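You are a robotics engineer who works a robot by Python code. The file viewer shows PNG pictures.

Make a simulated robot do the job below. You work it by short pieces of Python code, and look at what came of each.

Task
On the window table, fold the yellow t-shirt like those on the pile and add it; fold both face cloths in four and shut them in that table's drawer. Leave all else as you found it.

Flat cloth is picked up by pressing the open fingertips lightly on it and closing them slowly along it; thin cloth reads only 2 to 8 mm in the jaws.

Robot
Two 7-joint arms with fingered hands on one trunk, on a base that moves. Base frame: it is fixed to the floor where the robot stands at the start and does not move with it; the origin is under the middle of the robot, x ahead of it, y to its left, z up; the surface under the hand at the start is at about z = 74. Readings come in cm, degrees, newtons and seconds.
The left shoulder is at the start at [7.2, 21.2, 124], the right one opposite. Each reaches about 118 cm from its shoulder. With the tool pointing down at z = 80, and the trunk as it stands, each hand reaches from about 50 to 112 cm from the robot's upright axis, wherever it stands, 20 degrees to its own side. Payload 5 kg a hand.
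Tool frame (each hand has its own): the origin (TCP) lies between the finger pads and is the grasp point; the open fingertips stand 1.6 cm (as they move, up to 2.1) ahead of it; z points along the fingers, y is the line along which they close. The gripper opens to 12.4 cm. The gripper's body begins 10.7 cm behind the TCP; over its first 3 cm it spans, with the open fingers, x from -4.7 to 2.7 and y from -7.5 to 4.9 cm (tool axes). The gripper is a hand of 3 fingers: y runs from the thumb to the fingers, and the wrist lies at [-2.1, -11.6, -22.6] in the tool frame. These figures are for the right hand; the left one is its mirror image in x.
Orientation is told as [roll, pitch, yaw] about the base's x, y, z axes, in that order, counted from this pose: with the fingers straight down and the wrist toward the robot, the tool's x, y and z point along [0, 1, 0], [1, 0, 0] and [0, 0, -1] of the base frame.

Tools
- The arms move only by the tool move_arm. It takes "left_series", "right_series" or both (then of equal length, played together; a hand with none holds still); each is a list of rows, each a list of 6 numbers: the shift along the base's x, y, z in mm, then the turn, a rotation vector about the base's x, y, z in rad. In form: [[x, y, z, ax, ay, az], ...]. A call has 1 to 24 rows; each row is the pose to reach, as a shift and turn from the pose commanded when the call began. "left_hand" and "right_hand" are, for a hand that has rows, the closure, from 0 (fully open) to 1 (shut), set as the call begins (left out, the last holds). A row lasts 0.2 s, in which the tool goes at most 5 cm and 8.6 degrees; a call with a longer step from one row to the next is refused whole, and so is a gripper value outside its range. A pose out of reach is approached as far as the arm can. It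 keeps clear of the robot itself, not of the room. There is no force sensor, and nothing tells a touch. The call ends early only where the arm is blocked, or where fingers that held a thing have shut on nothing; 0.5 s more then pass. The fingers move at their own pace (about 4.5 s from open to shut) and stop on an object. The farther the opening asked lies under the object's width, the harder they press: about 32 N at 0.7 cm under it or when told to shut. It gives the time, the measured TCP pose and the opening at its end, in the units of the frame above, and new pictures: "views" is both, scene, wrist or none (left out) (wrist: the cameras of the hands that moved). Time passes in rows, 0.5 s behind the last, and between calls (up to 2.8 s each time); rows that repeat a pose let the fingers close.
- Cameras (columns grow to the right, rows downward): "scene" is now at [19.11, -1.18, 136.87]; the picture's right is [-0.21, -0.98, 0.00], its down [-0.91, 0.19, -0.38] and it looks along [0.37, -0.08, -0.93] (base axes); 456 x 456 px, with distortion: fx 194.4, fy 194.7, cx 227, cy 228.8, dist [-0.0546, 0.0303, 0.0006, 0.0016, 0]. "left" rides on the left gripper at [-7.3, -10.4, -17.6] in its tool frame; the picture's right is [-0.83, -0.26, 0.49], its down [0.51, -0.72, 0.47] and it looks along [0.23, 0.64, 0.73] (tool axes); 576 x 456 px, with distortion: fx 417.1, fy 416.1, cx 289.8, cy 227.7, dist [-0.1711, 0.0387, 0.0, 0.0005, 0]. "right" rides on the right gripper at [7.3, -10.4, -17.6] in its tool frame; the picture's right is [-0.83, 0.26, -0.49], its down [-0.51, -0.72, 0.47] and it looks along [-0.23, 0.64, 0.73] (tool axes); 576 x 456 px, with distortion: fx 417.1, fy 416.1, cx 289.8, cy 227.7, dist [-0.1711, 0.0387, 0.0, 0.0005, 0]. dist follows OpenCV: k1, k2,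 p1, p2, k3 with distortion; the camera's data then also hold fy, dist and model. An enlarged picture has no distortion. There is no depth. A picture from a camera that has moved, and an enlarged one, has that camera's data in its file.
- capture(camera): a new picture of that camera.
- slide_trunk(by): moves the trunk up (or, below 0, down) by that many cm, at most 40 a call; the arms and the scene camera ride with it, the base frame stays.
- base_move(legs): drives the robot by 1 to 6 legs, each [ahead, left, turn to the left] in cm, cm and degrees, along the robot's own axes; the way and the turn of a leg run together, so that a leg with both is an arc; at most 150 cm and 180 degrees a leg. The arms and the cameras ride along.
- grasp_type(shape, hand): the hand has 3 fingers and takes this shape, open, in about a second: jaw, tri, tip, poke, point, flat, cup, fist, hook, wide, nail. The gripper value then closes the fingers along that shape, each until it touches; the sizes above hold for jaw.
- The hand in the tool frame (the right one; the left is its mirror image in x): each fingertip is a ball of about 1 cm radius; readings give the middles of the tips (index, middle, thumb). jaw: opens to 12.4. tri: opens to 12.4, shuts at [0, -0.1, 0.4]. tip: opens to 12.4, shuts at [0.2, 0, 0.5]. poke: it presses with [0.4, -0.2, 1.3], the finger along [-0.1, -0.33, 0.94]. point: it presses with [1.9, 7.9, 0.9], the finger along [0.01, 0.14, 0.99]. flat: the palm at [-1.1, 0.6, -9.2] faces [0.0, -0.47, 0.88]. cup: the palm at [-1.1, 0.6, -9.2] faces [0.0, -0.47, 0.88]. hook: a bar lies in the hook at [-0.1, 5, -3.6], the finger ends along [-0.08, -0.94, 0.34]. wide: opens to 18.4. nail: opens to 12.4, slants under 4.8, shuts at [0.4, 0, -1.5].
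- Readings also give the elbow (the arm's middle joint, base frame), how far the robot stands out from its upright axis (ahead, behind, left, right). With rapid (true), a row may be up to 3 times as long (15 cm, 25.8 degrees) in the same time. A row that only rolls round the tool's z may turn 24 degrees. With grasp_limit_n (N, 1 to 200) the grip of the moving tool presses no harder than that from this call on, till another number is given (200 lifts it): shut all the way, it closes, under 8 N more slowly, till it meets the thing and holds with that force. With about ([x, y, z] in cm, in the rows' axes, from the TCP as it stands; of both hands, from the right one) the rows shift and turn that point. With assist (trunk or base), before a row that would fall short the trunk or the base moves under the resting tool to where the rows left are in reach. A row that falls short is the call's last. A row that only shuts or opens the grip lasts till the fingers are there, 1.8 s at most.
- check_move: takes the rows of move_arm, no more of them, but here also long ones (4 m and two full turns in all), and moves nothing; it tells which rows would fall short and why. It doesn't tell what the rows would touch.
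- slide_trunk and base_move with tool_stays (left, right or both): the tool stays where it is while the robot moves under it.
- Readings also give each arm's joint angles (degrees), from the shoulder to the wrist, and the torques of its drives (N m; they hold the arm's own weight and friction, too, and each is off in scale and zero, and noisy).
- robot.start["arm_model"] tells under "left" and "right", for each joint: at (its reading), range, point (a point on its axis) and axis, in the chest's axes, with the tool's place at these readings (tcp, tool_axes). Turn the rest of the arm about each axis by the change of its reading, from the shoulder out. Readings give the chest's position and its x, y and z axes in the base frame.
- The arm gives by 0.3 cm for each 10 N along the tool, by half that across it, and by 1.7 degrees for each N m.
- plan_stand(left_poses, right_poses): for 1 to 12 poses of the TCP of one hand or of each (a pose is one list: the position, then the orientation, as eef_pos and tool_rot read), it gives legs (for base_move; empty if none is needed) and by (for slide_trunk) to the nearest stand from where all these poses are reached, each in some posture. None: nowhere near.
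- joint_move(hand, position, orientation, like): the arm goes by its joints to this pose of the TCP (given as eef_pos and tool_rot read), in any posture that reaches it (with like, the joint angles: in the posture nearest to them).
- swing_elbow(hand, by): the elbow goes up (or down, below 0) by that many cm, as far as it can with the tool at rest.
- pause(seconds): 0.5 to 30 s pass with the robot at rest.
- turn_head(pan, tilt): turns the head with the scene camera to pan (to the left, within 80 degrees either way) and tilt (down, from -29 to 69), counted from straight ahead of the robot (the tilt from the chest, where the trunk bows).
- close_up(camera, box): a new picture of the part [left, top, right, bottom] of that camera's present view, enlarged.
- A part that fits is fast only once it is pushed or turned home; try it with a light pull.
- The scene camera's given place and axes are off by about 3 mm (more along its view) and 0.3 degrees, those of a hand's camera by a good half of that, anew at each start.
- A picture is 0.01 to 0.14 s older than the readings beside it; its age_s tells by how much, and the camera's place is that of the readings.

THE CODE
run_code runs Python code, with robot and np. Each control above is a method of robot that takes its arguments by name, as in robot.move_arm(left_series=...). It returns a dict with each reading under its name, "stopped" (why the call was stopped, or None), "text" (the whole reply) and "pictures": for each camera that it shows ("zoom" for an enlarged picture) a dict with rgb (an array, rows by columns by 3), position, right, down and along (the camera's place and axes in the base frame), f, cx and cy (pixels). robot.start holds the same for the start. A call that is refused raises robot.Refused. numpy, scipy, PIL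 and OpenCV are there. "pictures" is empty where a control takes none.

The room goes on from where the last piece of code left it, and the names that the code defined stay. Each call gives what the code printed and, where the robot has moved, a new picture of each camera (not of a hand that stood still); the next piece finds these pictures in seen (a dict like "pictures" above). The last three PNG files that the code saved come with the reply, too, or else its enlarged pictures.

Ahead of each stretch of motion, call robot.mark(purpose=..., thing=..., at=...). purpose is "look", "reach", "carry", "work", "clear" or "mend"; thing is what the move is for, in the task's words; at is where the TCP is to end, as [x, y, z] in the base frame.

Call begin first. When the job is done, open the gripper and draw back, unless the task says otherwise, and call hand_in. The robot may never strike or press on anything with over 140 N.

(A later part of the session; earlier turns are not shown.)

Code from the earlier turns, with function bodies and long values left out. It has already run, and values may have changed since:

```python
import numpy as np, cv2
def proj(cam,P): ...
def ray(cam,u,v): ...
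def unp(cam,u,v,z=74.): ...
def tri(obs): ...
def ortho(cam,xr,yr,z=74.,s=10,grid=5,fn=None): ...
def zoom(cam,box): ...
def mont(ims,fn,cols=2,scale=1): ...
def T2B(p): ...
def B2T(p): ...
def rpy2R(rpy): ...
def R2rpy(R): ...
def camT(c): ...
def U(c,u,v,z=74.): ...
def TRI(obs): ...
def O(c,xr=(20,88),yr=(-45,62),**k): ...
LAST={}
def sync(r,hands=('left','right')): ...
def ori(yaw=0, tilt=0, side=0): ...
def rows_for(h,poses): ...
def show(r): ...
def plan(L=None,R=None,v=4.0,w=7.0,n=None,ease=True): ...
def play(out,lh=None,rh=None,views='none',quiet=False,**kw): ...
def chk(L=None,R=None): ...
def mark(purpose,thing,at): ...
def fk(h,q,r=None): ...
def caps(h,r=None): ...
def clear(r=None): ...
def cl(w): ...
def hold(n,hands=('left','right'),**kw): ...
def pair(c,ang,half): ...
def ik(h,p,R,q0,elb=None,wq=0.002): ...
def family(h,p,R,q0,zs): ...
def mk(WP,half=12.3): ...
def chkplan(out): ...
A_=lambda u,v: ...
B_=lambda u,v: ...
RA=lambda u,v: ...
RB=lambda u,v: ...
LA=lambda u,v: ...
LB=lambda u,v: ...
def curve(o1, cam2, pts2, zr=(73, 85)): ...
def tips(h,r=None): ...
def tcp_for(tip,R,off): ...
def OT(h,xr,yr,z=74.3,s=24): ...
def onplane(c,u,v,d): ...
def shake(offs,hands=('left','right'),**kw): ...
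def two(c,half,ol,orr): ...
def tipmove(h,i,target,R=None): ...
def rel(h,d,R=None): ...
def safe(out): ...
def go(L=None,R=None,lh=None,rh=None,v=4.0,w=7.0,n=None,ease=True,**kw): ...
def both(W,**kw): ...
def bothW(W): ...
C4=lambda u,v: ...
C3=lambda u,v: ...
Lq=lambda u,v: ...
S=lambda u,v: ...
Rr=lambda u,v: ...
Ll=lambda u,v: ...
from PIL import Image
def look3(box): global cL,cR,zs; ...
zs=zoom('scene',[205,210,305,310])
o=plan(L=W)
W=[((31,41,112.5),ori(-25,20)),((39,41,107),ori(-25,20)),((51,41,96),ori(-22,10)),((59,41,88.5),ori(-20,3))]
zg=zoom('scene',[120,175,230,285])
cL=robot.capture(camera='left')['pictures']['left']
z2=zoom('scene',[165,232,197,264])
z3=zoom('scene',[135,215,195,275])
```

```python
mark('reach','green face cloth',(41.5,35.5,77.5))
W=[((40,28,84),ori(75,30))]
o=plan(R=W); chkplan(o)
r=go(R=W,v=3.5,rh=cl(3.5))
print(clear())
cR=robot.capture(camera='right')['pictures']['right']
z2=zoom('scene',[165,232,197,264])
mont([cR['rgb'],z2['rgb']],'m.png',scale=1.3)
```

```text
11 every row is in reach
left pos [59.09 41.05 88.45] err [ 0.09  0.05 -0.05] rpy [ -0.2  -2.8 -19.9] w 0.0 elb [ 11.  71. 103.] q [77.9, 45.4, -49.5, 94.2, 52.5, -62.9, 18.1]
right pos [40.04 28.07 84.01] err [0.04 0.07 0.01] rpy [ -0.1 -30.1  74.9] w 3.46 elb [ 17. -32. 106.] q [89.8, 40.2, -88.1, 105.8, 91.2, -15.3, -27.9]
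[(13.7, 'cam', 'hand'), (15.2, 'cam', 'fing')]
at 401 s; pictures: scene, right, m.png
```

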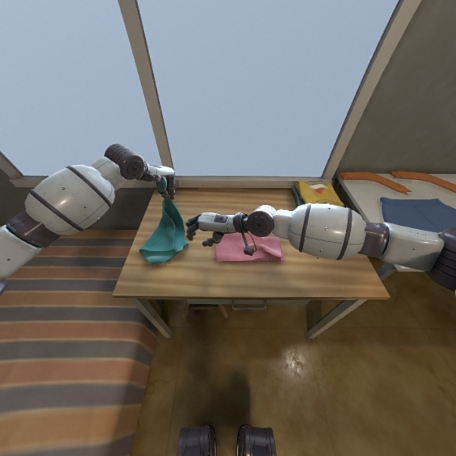

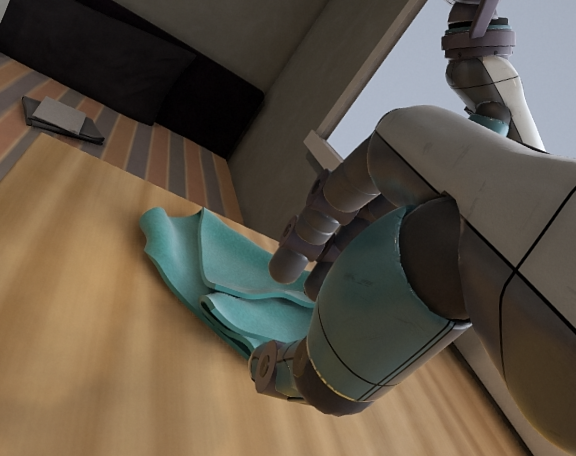

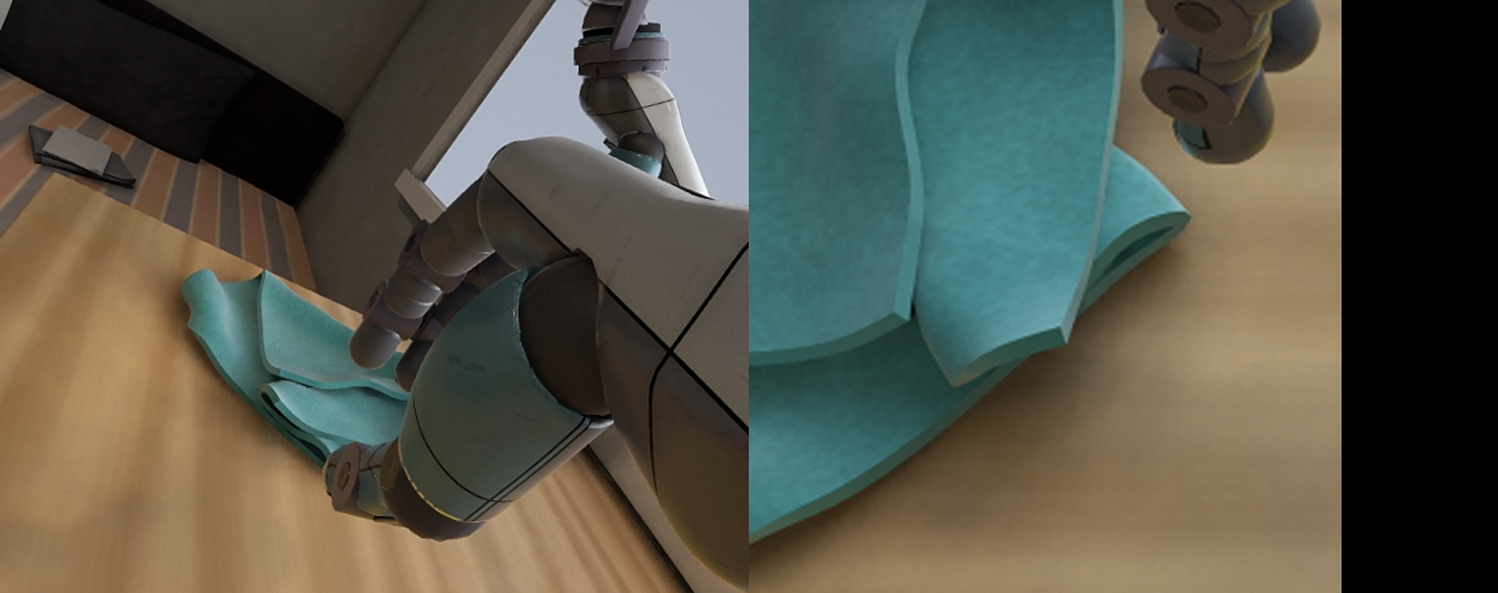

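```python
z1=zoom('right',[185,270,315,372])
Image.fromarray(z1['rgb']).resize((1152,908),Image.LANCZOS).save('a.png')
```

```text
at 401 s; pictures: a.png
```

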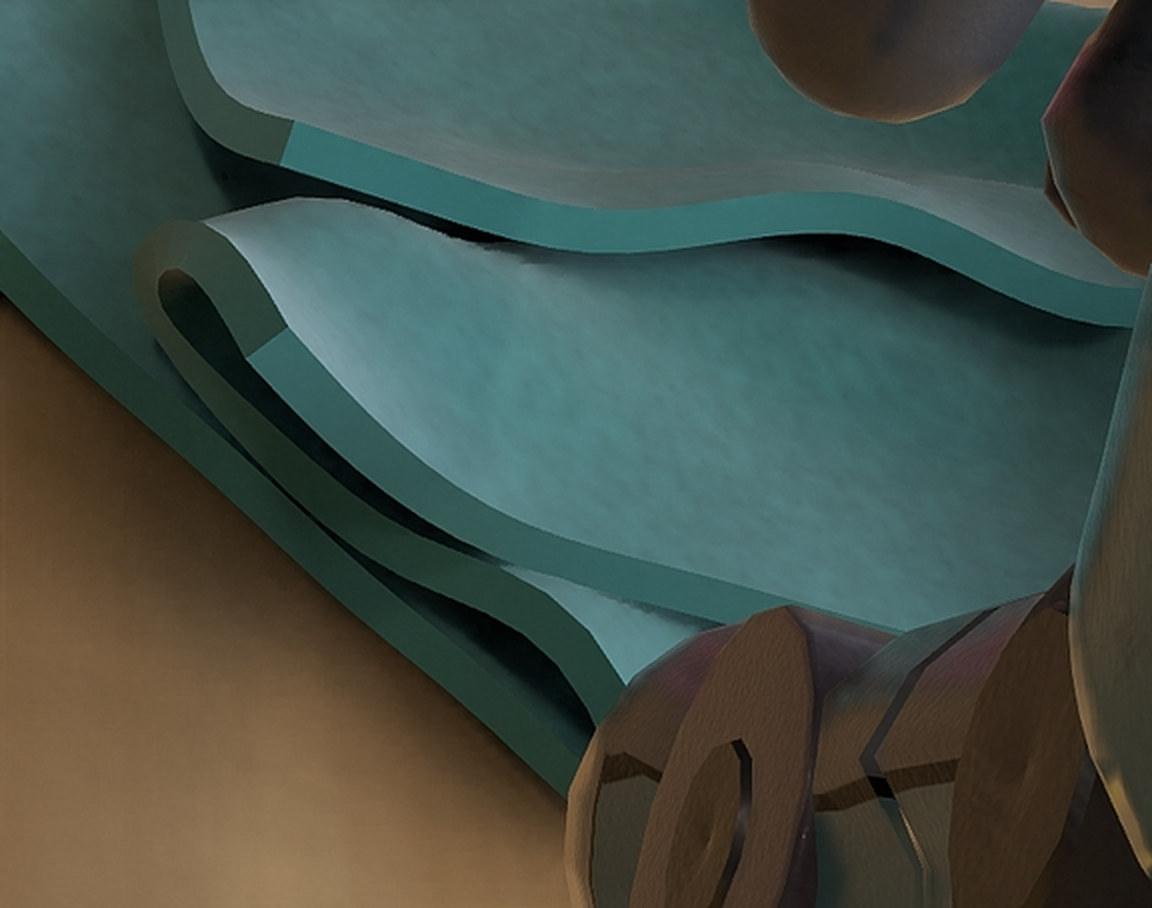

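```python
k=1.3
def S(u,v): return (z2,(u-749)/k,v/k)
print('corner top',TRI([(z1,287/2,328/2),S(1061,326)]))
print('corner bot',TRI([(z1,248/2,358/2),S(1066,345)]))
print('Sfold top',TRI([(z1,165/2,225/2),S(955,385)]))
print('leftflap corner',TRI([(z1,294/2,121/2),S(897,312)]))
pts=[((u-749)/k,v/k) for u,v in [(1061,326),(1080,270),(1095,215),(1106,150),(1113,80),(1116,10)]]
for u,v in [(360,420),(440,480),(530,527),(640,562),(760,596)]:
    print(curve((z1,u/2,v/2),z2,pts))
```

```text
corner top (array([40.  , 34.9 , 78.17]), array([0.37, 0.37]))
corner bot (array([39.8 , 34.82, 77.82]), array([0.34, 0.34]))
Sfold top (array([39.53, 37.28, 76.96]), array([0.2, 0.2]))
leftflap corner (array([40.73, 38.62, 77.64]), array([0.36, 0.36]))
(array([40.95, 35.27, 77.05]), np.float64(9.0))
(array([41.99, 35.36, 76.65]), np.float64(0.5))
(array([43.  , 35.32, 76.5 ]), np.float64(0.8))
(array([44.07, 35.2 , 76.6 ]), np.float64(0.2))
(array([45.29, 35.14, 76.7 ]), np.float64(0.3))
at 401 s; pictures: none, as the robot has not moved
```

```python
def Rzy(z,y):
    z=np.array(z,float); z/=np.linalg.norm(z); y=np.array(y,float); y-=z*(y@z); y/=np.linalg.norm(y)
    return np.column_stack([np.cross(y,z),y,z])
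print(ori(0)); 
Rg=Rzy((0.33,0.62,-0.71),(0.48,0.24,0.83)); print(Rg)
G=np.array([40.8,36.4,77.2])
pre=G-4.0*Rg[:,2]
o=plan(R=[(pre,Rg),(G,Rg)]); chkplan(o)
r=go(R=[(pre,Rg)],v=2.0,rh=cl(2.6))
print(tips('right'))
z1=zoom('right',[180,230,380,390]); z2=zoom('scene',[165,232,197,264])
mont([z1['rgb'],z2['rgb']],'m.png',scale=1.3)
```

```text
[[ 0.  1.  0.]
 [ 1.  0.  0.]
 [ 0.  0. -1.]]
[[-0.72  0.61  0.33]
 [ 0.65  0.44  0.62]
 [ 0.23  0.66 -0.71]]
8 every row is in reach
left pos [59.09 41.05 88.45] err [ 0.09  0.05 -0.05] rpy [ -0.2  -2.8 -19.9] w 0.0 elb [ 11.  71. 103.] q [77.9, 45.4, -49.5, 94.2, 52.5, -62.9, 18.1]
right pos [39.49 33.89 79.98] err [ 0.01 -0.03 -0.06] rpy [ 18.  -41.6  35.9] w 2.73 elb [ -1. -21.  82.] q [45.8, 23.8, -49.2, 108.2, 21.8, -21.2, 21.9]
[[40.38 35.67 81.22]
 [42.11 34.19 80.83]
 [38.13 32.96 78.17]]
at 403 s; pictures: scene, right, m.png
```

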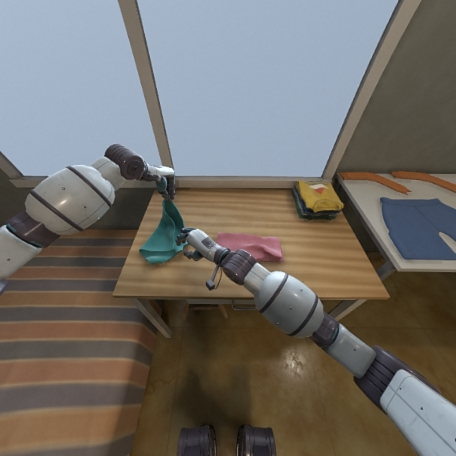

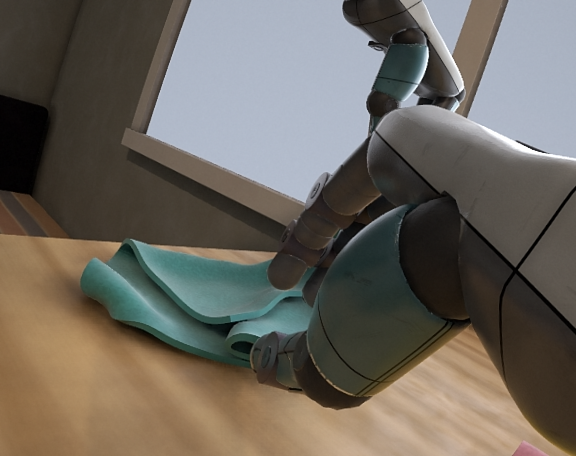

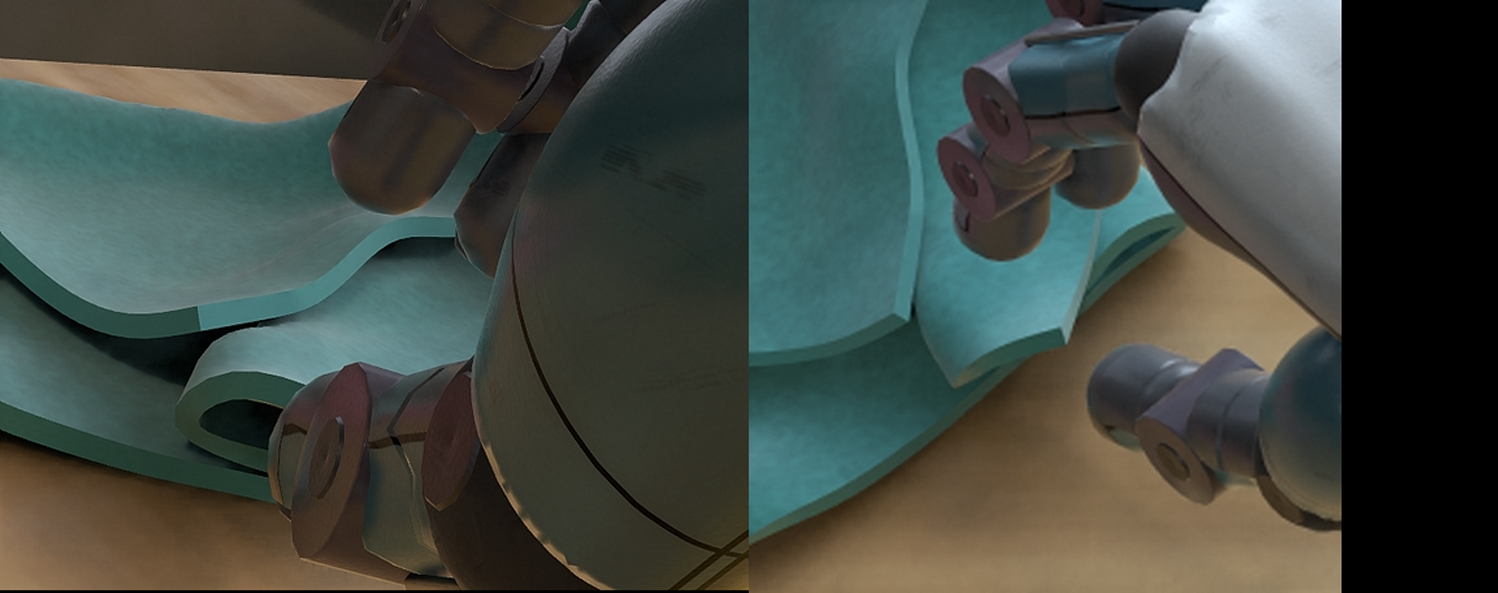

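```python
r=go(R=[((39.8,34.4,77.9),Rg),(G,Rg)],v=1.2)
print(tips('right'))
z1=zoom('right',[180,230,380,390]); z2=zoom('scene',[165,232,197,264])
mont([z1['rgb'],z2['rgb']],'m.png',scale=1.3)
```

```text
left pos [59.1  41.06 88.44] err [ 0.1   0.06 -0.06] rpy [ -0.2  -2.8 -19.8] w 0.0 elb [ 11.  71. 103.] q [77.9, 45.4, -49.5, 94.2, 52.5, -62.9, 18.1]
right pos [40.86 36.45 77.17] err [ 0.06  0.05 -0.03] rpy [ 17.9 -41.6  36. ] w 2.72 elb [ -0. -18.  82.] q [46.6, 20.5, -50.7, 102.4, 21.2, -18.3, 20.6]
[[41.74 38.23 78.41]
 [43.48 36.76 78.02]
 [39.5  35.51 75.36]]
at 405 s; pictures: scene, right, m.png
```

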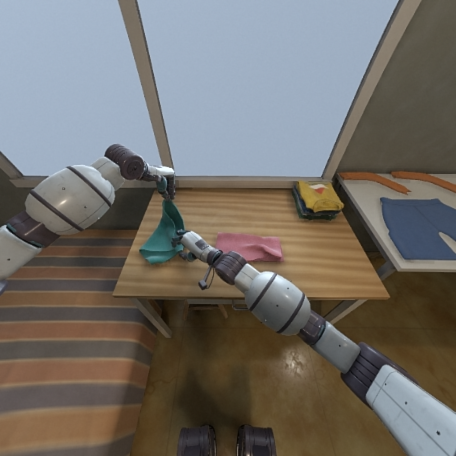

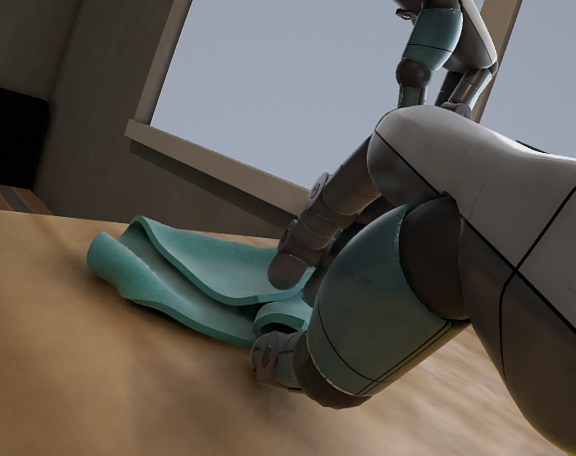

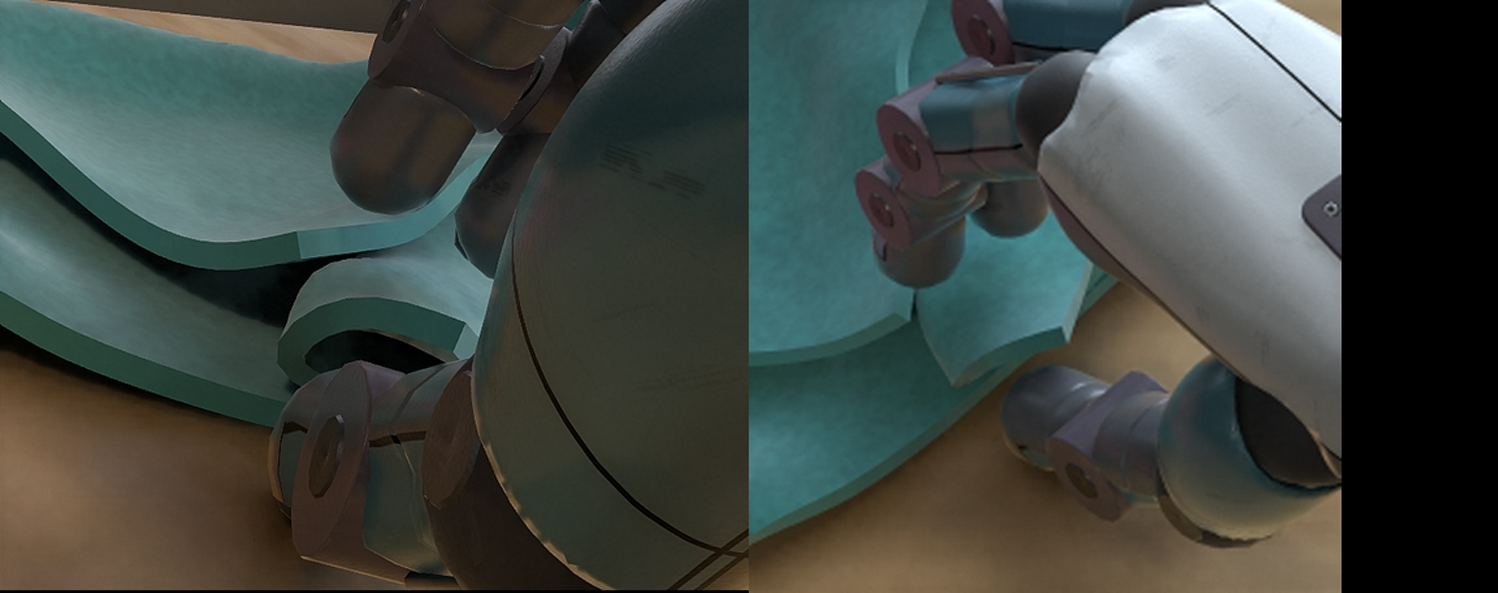

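```python
ct=TRI([(z1,462/k,320/k),S(1061,326)]); print(ct)
print('sfold',TRI([(z1,281/k,352/k),S(955,385)]))
print('leftflap',TRI([(z1,298/k,232/k),S(897,312)]))
print('thumb',TRI([(z1,330/k,445/k),S(1045,412)]),'index',TRI([(z1,388/k,155/k),S(918,245)]))
print(U(z2,(1045-749)/k,412/k,75.36),U(z2,(918-749)/k,245/k,78.41))
p=np.array(LAST['right_eef_pos']); print(Rg.T@(ct[0]-np.array([40.86,36.45,77.17])))
```

```text
(array([40.83, 35.4 , 77.45]), array([0.24, 0.24]))
sfold (array([40.54, 37.96, 75.6 ]), array([0.25, 0.25]))
leftflap (array([41.48, 39.12, 76.97]), array([0.26, 0.26]))
thumb (array([40.05, 36.1 , 75.2 ]), array([0.37, 0.37])) index (array([42.08, 38.44, 78.61]), array([0.23, 0.23]))
[40.21 35.79 75.36] [42.41 38.34 78.41]
[-0.6  -0.29 -0.87]
at 405 s; pictures: none, as the robot has not moved
```

```python
r=go(R=[((41.2,36.5,77.75),Rg),((42.4,37.1,77.75),Rg)],v=0.6)
print(tips('right'))
z1=zoom('right',[180,230,380,390]); z2=zoom('scene',[165,232,197,264])
mont([z1['rgb'],z2['rgb']],'m.png',scale=1.3)
```

```text
left pos [59.09 41.06 88.45] err [ 0.09  0.06 -0.05] rpy [ -0.2  -2.8 -19.8] w 0.0 elb [ 11.  71. 103.] q [77.9, 45.4, -49.5, 94.2, 52.5, -62.9, 18.1]
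right pos [42.46 37.1  77.75] err [0.06 0.   0.  ] rpy [ 17.9 -41.6  36. ] w 2.72 elb [  1. -17.  82.] q [48.7, 19.7, -51.2, 100.6, 22.2, -18.4, 20.6]
[[43.35 38.88 78.99]
 [45.08 37.41 78.6 ]
 [41.1  36.17 75.94]]
at 406 s; pictures: scene, right, m.png
```

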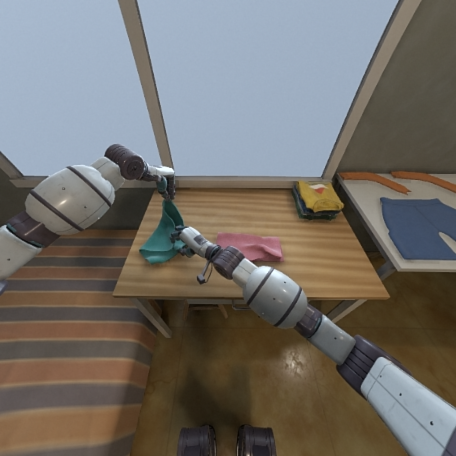

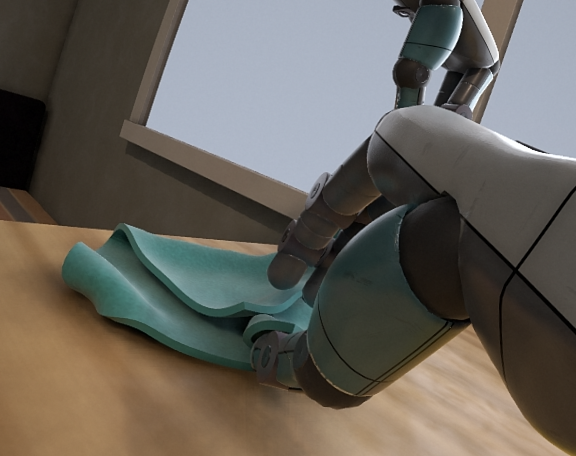

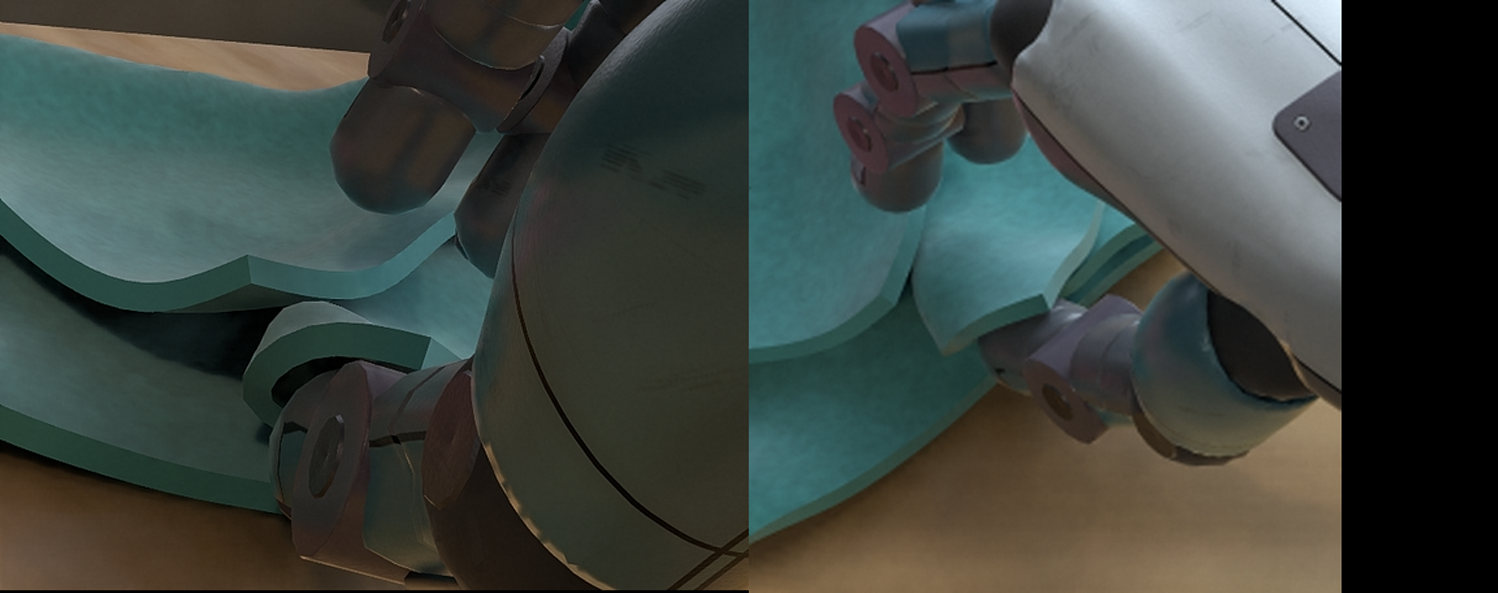

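```python
r=go(R=[(np.array([42.4,37.0,77.75])-0.3*Rg[:,1],Rg)],n=7,rh=1.0)
print(tips('right'), LAST['right_fingertips'])
z1=zoom('right',[180,230,380,390]); z2=zoom('scene',[165,232,197,264])
mont([z1['rgb'],z2['rgb']],'m.png',scale=1.3)
```

```text
left pos [59.09 41.06 88.44] err [ 0.09  0.06 -0.06] rpy [ -0.2  -2.8 -19.8] w 0.0 elb [ 11.  71. 103.] q [77.9, 45.4, -49.5, 94.2, 52.5, -62.9, 18.1]
right pos [42.28 36.87 77.45] err [ 0.06  0.   -0.1 ] rpy [ 17.9 -41.6  36.1] w 0.0 elb [  1. -18.  82.] q [48.5, 19.9, -51.2, 100.6, 22.2, -18.0, 20.5]
[[41.96 38.06 77.73]
 [43.88 36.11 76.86]
 [41.99 36.7  76.66]] [[1.07, 0.51, 0.43], [-1.79, 0.24, 0.47], [-0.08, -0.78, 0.36]]
at 410 s; pictures: scene, right, m.png
```

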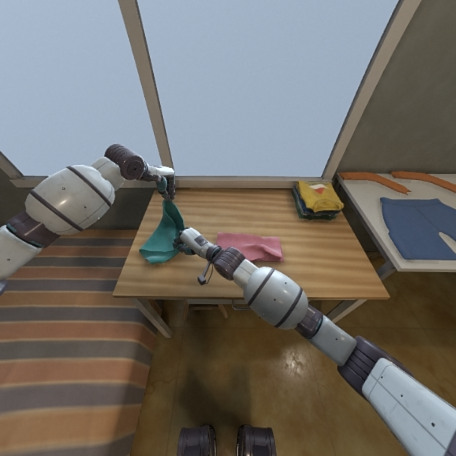

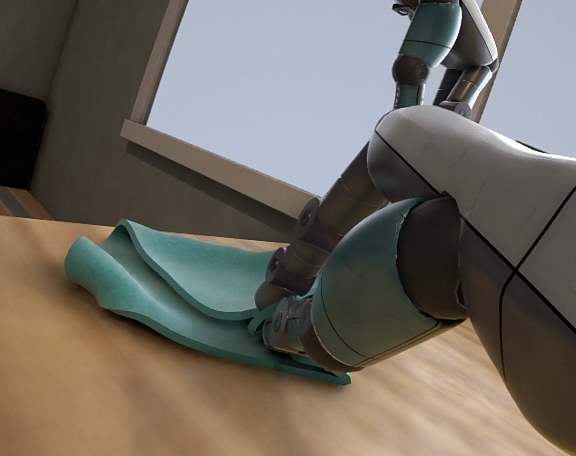

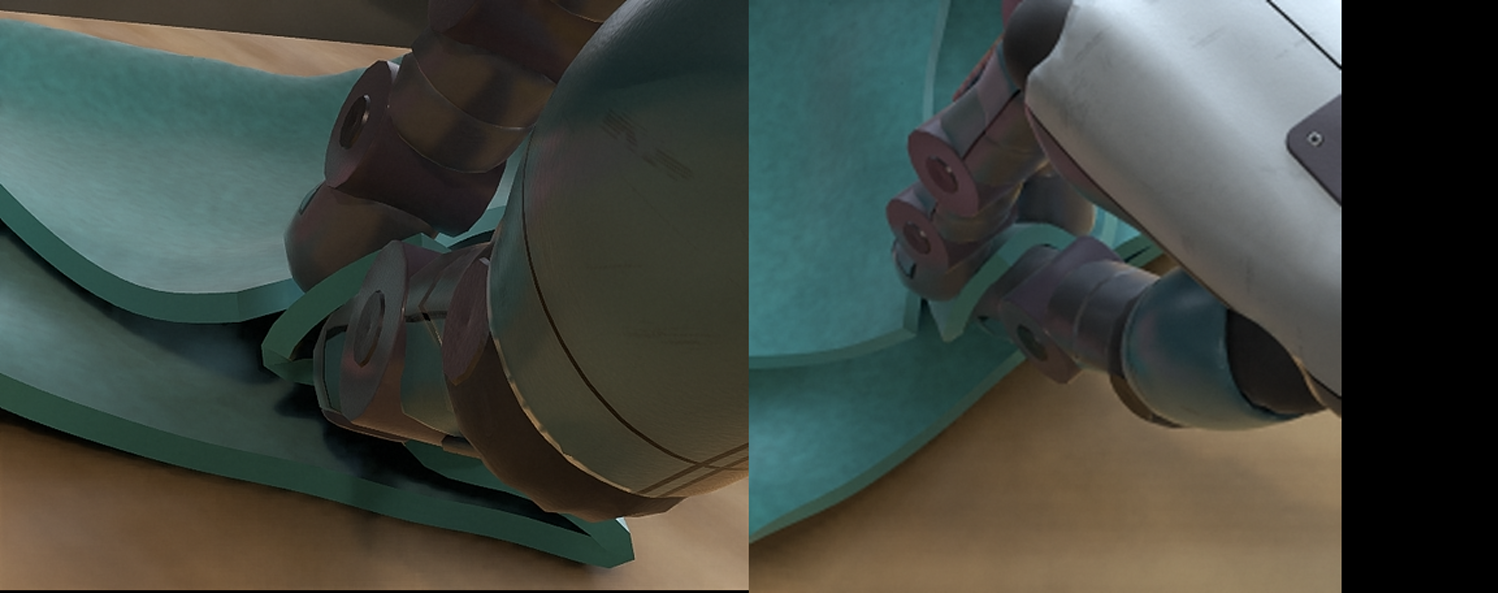

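```python
mark('work','green face cloth',(40,32,84))
r=go(R=[((40.3,32.5,84.0),Rzy((0.2,0.5,-0.85),(0.35,0.7,0.6)))],v=1.8)
print(LAST['right_fingertips'])
cR=robot.capture(camera='right')['pictures']['right']
zg=zoom('scene',[120,175,230,285])
mont([cR['rgb'],zg['rgb']],'m.png',scale=1.3)
```

```text
left pos [59.09 41.05 88.44] err [ 0.09  0.05 -0.06] rpy [ -0.2  -2.8 -19.8] w 0.0 elb [ 11.  71. 103.] q [77.9, 45.4, -49.5, 94.2, 52.5, -62.9, 18.1]
right pos [40.33 32.48 84.  ] err [ 0.03 -0.02  0.  ] rpy [  2.5 -32.1  63.5] w 0.0 elb [ 15. -28.  98.] q [77.1, 35.0, -75.0, 107.9, 48.9, -21.7, 10.6]
[[1.07, 0.51, 0.43], [-1.79, 0.24, 0.47], [-0.23, -0.72, 0.39]]
at 412 s; pictures: scene, right, m.png
```

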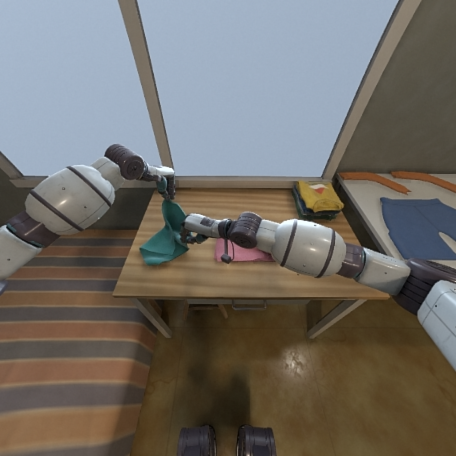

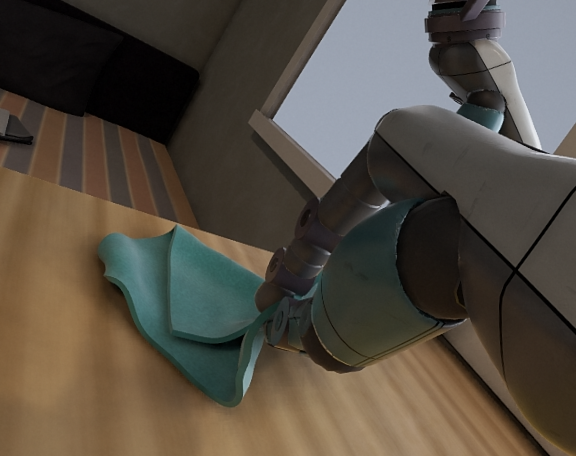

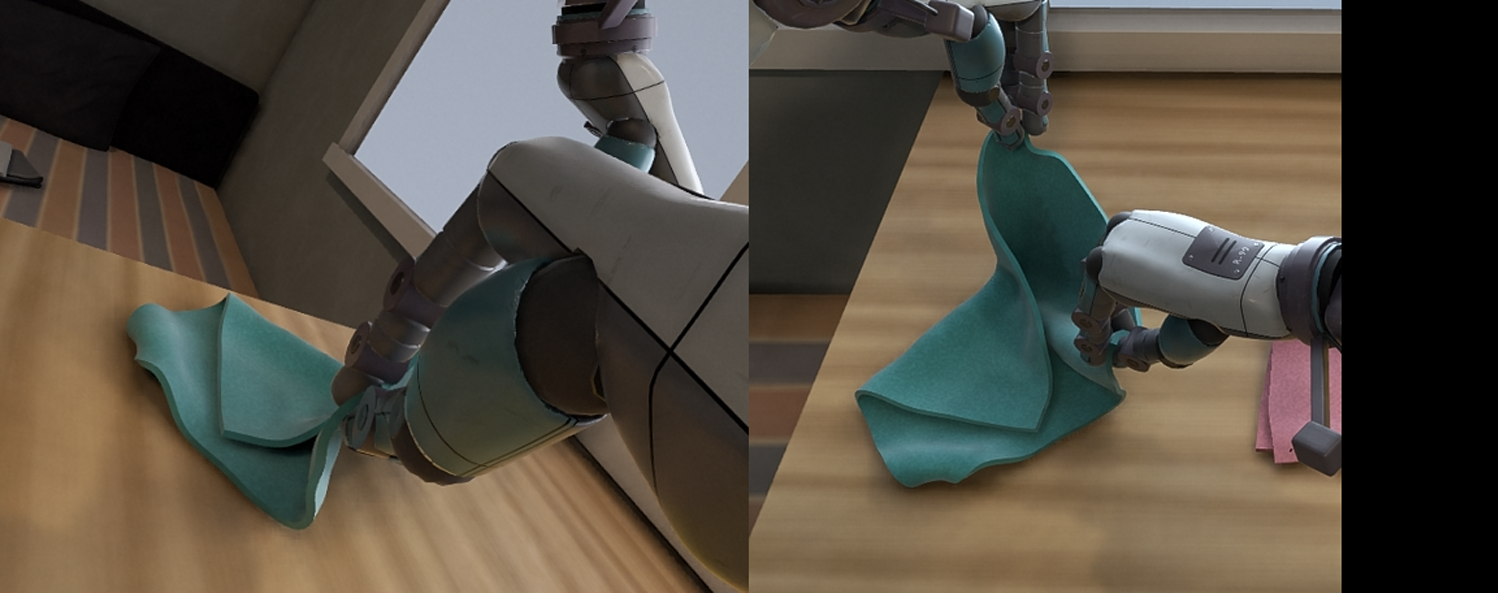

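```python
mark('work','green face cloth',(36.5,33.6,104))
WL=[((58.3,40.7,96),ori(-45,8)),((57.5,40.4,104),ori(-68,10))]
WR=[((37.5,33.2,94),ori(80,22)),((36.5,33.6,104),ori(95,15))]
o=plan(L=WL,R=WR); chkplan(o)
r=go(L=WL,R=WR,v=3.0)
print(clear(),LAST['right_fingertips'],LAST['left_fingertips'])
look3([110,140,230,280])
```

```text
9 every row is in reach
left pos [ 57.6   40.37 103.91] err [ 0.1  -0.03 -0.09] rpy [  0.1  -9.9 -68. ] w 0.0 elb [ 15.  70. 109.] q [89.0, 44.3, -43.5, 82.8, 96.2, -75.6, -40.7]
right pos [ 36.51  33.56 104.  ] err [ 0.01 -0.04  0.  ] rpy [ -0.2 -15.   95.1] w 0.0 elb [ 25. -25. 118.] q [108.7, 30.1, -81.1, 105.6, 105.2, -48.2, -27.2]
[(14.2, 'cam', 'hand'), (14.3, 'hand', 'hand')] [[0.93, 0.34, 0.54], [-1.77, 0.31, 0.5], [-0.33, -0.69, 0.33]] [[-0.87, 0.27, 0.45], [1.71, 0.23, 0.4], [0.34, -1.39, 0.49]]
at 415 s; pictures: scene, right, left, m.png
```

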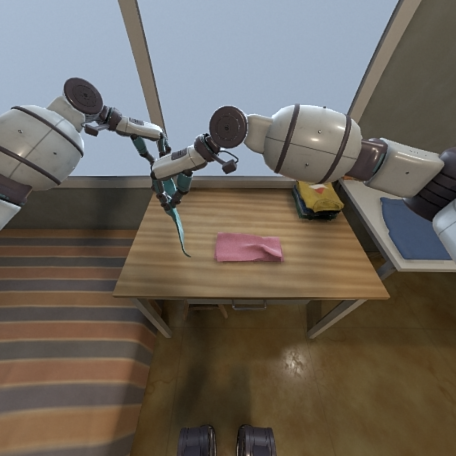

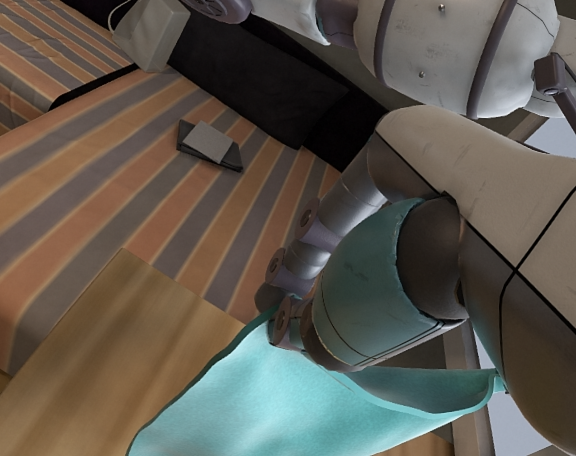

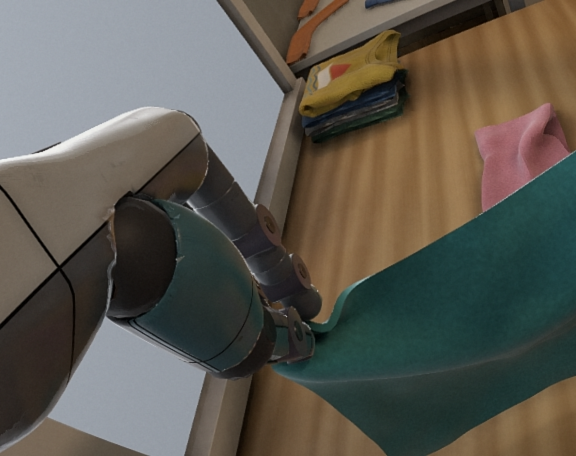

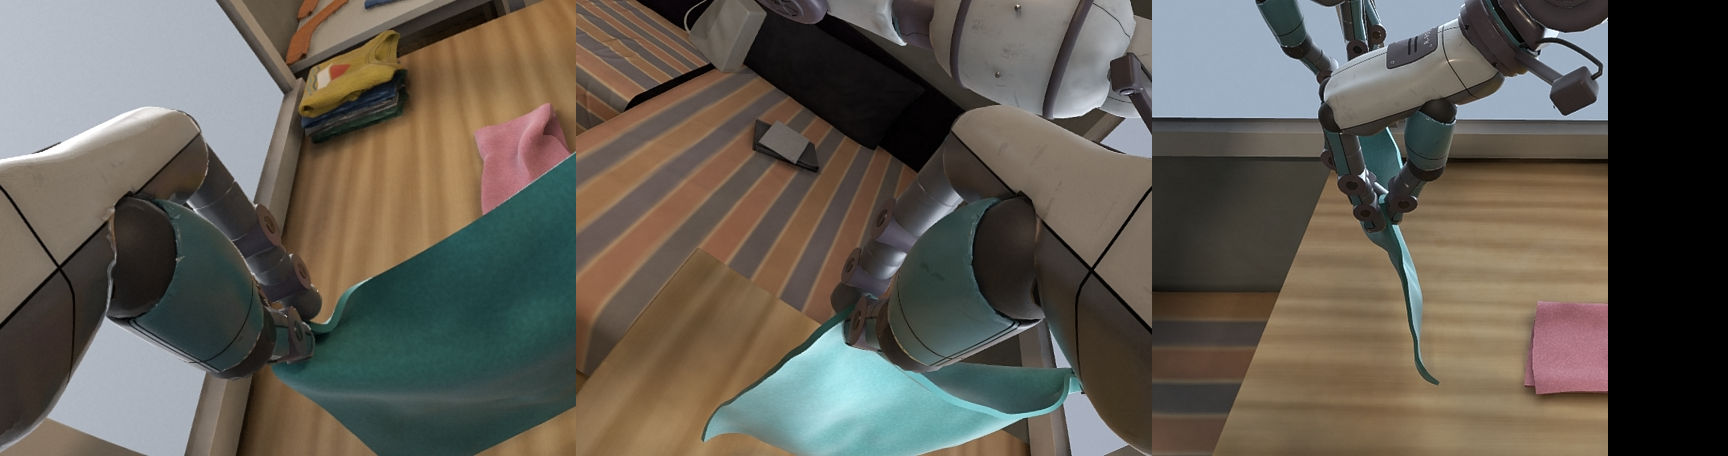

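```python
b=TRI([(cR,129,440),(zs,285,383)]); print(b)
print(TRI([(cR,497,372),(cL,312,328)]))
print(tips('left'),tips('right'))
u_=np.array([0.951,0.308,0]); n_=np.array([-0.308,0.951,0]); C0=np.array([47.0,37.0,0])
def WP(lst,half=11.3):
    L=[(C0+s*n_+half*u_+[0,0,z],ori(-70,tl)) for s,z,tl,tr in lst]
    R=[(C0+s*n_-half*u_+[0,0,z+0.15],ori(100,tr)) for s,z,tl,tr in lst]
    return dict(L=L,R=R)
w=WP([(1.5,100.5,10,12),(7,96.5,10,8),(11.5,92,10,5),(15.5,88,10,5),(9,85.5,0,25),(3.5,79,-10,40),(2,76.5,-12,45)])
chkplan(plan(**w))
```

```text
(array([34.46, 32.3 , 82.1 ]), array([0.71, 0.71]))
(array([ 55.93,  41.35, 103.31]), array([0.47, 0.47]))
[[ 56.92  39.73 103.51]
 [ 59.29  40.74 103.56]
 [ 57.43  41.69 103.19]] [[ 35.54  33.95 103.56]
 [ 38.23  34.14 103.6 ]
 [ 36.89  33.01 103.5 ]]
14 every row is in reach
at 418 s; pictures: scene
```

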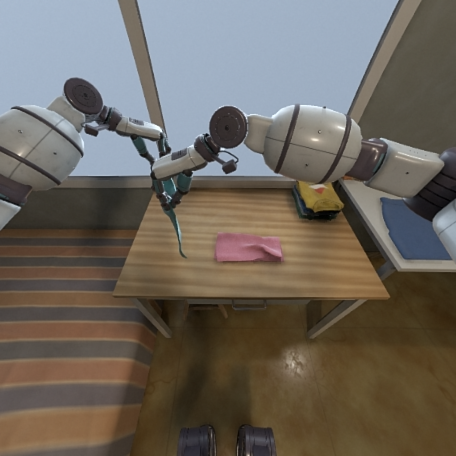

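```python
look3([150,200,210,270])
```

```text
at 418 s; pictures: m.png
```

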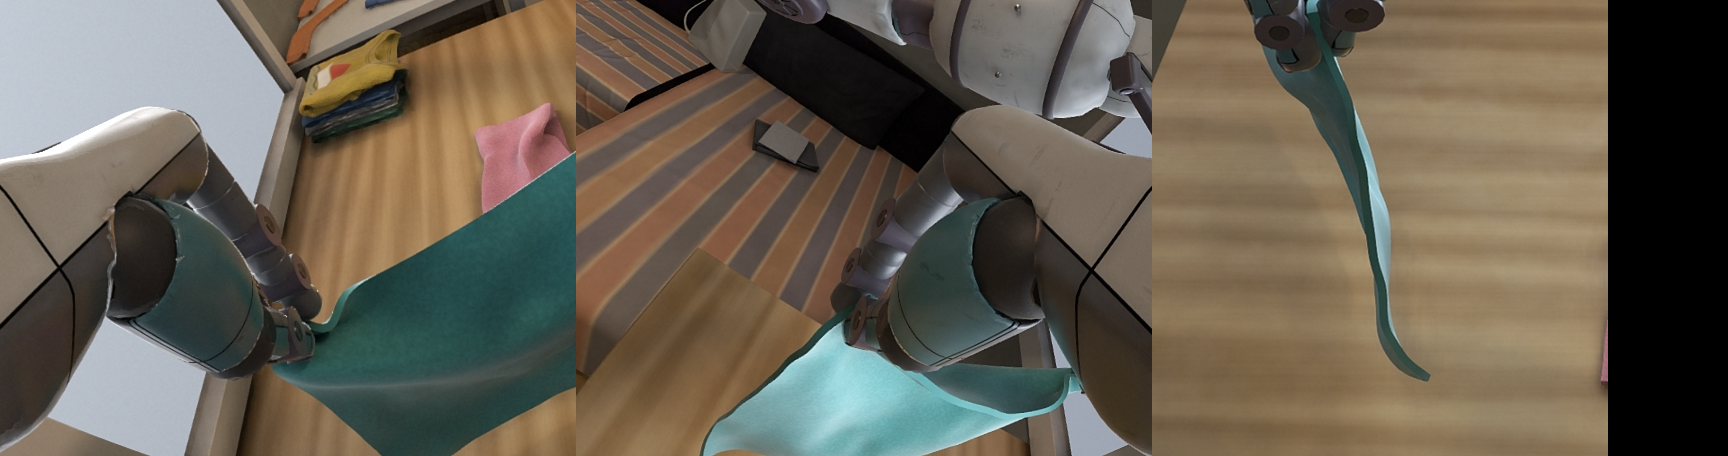

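```python
mark('work','green face cloth',(31.5,48.2,88))
w=WP([(1.5,100.3,10,12),(7.5,96.3,10,8),(12,91.8,10,5),(15.5,88,10,5)])
r=go(**w,v=2.5)
print(clear(),LAST['right_fingertips'],LAST['left_fingertips'])
look3([110,175,220,285])
O(zs,xr=(24,66),yr=(24,62),z=74.4,s=18,fn='a.png');
```

```text
left pos [53.01 55.24 87.87] err [ 0.04  0.02 -0.13] rpy [  0.   -9.9 -69.9] w 0.0 elb [  6.  75. 105.] q [73.6, 53.0, -39.6, 76.7, 104.2, -72.7, -63.6]
right pos [31.57 48.32 88.06] err [ 0.09  0.06 -0.09] rpy [-0.1 -5.2 99.8] w 0.0 elb [ 29.  -8. 114.] q [104.6, 9.7, -93.1, 93.9, 90.9, -45.2, -20.4]
[(13.0, 'cam', 'hand'), (13.6, 'hand', 'hand')] [[1.09, 0.51, 0.47], [-1.77, 0.31, 0.5], [-0.25, -0.6, 0.32]] [[-0.87, 0.27, 0.45], [1.71, 0.23, 0.4], [0.34, -1.39, 0.49]]
at 421 s; pictures: scene, right, left, m.png, a.png
```

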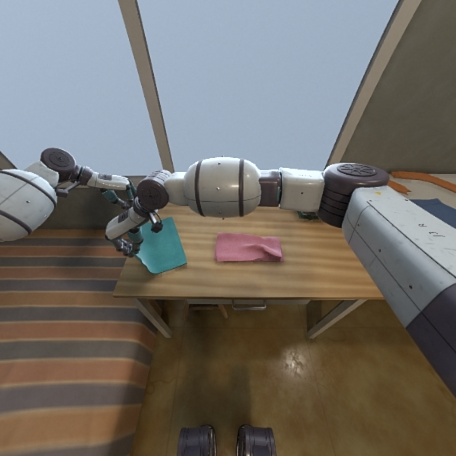

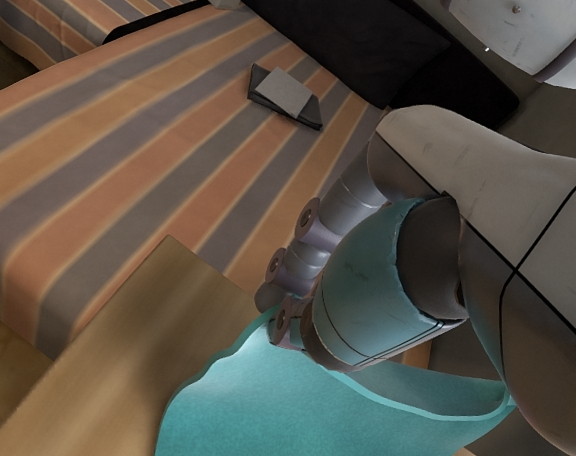

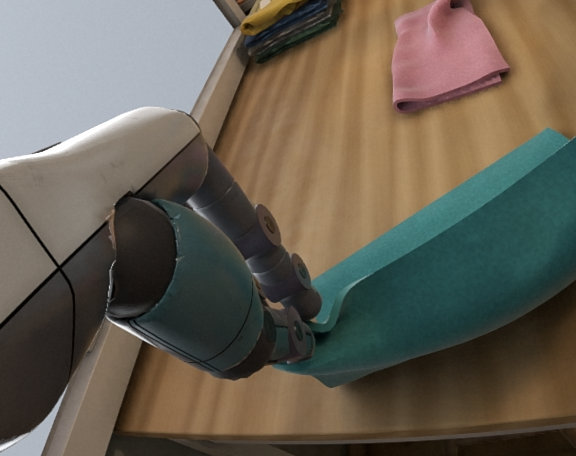

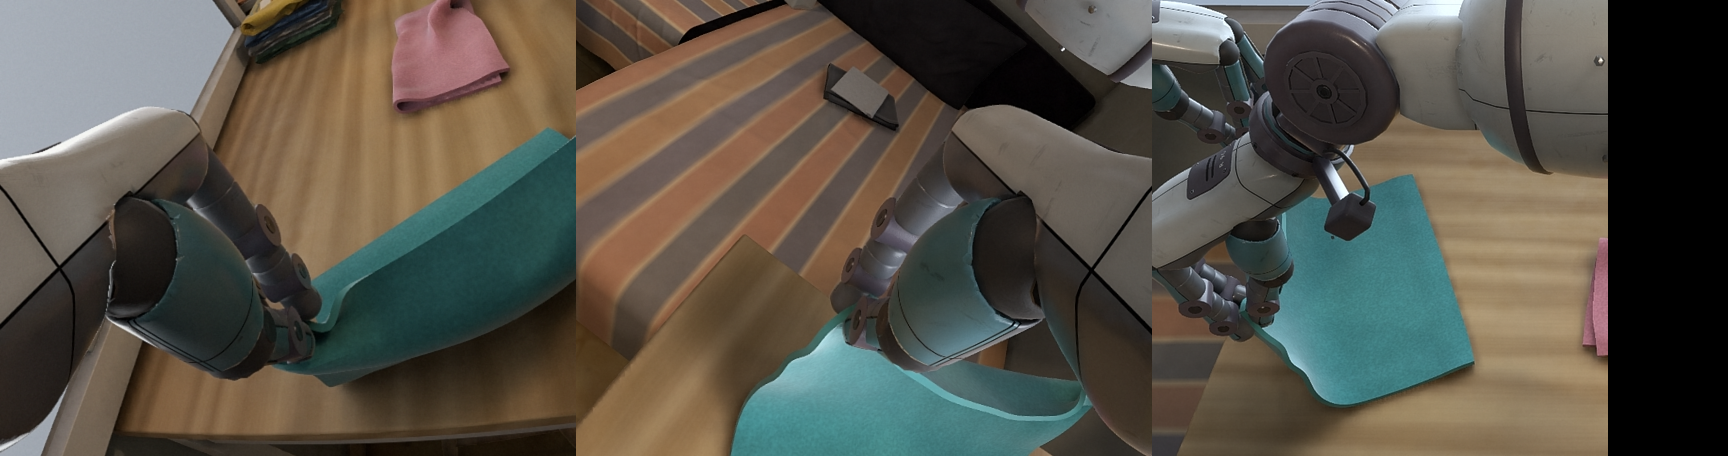

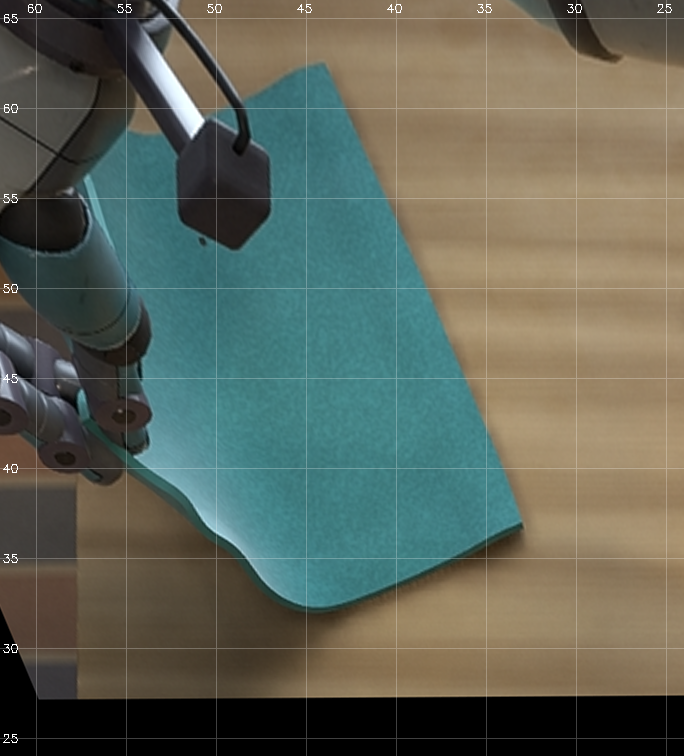

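```python
u2=np.array([0.918,0.396,0]); n2=np.array([-0.396,0.918,0]); zz=np.array([0,0,1.]); Cf=np.array([48.2,40.0,0])
from math import sin,cos,radians as rad
def RR(t,lean): # right hand: fingers lean toward n by t, toward +u by lean
    return Rzy(sin(rad(lean))*u2+cos(rad(lean))*(sin(rad(t))*n2-cos(rad(t))*zz), cos(rad(t))*n2+sin(rad(t))*zz)
def RL(t,lean):
    return Rzy(-sin(rad(lean))*u2+cos(rad(lean))*(sin(rad(t))*n2-cos(rad(t))*zz), -(cos(rad(t))*n2+sin(rad(t))*zz))
def WP2(lst,half=11.6):
    L=[(Cf+s*n2+half*u2+[0,0,z],RL(tl,ll)) for s,z,tl,ll,tr,lr in lst]
    R=[(Cf+s*n2-half*u2+[0,0,z+0.2],RR(tr,lr)) for s,z,tl,ll,tr,lr in lst]
    return dict(L=L,R=R)
for tl,ll in [(15,15),(10,10),(5,10),(0,10),(10,0),(0,0),(20,20)]:
    w=WP2([(8,86,-5,ll/2,18,15),(3,82.3,tl/2,ll,30,25),(0.2,79.4,tl,ll,35,25),(0.3,76.4,tl,ll,35,25)])
    print(tl,ll); chkplan(plan(**w))
```

```text
15 15
10 every row is in reach
10 10
10 every row is in reach
5 10
10 every row is in reach
0 10
10 every row is in reach
10 0
10 every row is in reach
0 0
10 every row is in reach
20 20
10 every row is in reach
at 421 s; pictures: scene
```

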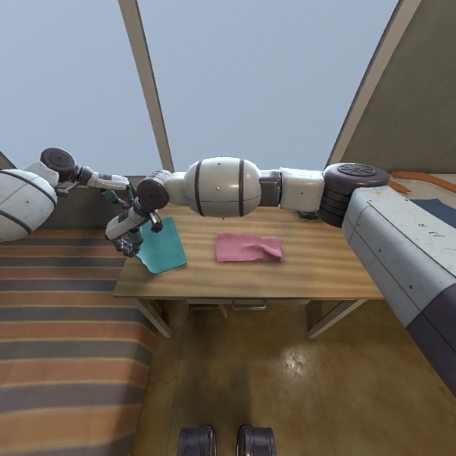

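```python
mark('work','green face cloth',(37.5,35.4,76.6))
w=WP2([(8,86,0,10,18,15),(3,82.5,14,20,30,25),(0.3,79.6,22,22,35,25)])
chkplan(plan(**w))
r=go(**w,v=2.0,w=6)
print(clear(),LAST['right_fingertips'],LAST['left_fingertips'])
look3([120,185,220,285])
```

```text
9 every row is in reach
left pos [58.74 44.96 79.56] err [ 0.01  0.09 -0.04] rpy [-22.2  22.1 -66.7] w 0.0 elb [ 23.  56. 108.] q [93.4, 25.5, -60.2, 40.2, 85.6, -91.5, -46.4]
right pos [37.49 35.7  79.74] err [ 0.05  0.02 -0.06] rpy [-25.  -34.8 113.4] w 0.0 elb [ 14. -24.  94.] q [71.7, 28.3, -69.1, 94.1, 117.6, -36.1, -92.4]
[(16.2, 'fing', 'fing'), (20.5, 'fing', 'hand')] [[0.93, 0.3, 0.49], [-1.69, 0.16, 0.49], [-0.2, -0.63, 0.36]] [[-0.94, 0.19, 0.47], [1.71, 0.23, 0.4], [0.34, -1.39, 0.49]]
at 424 s; pictures: scene, right, left, m.png
```

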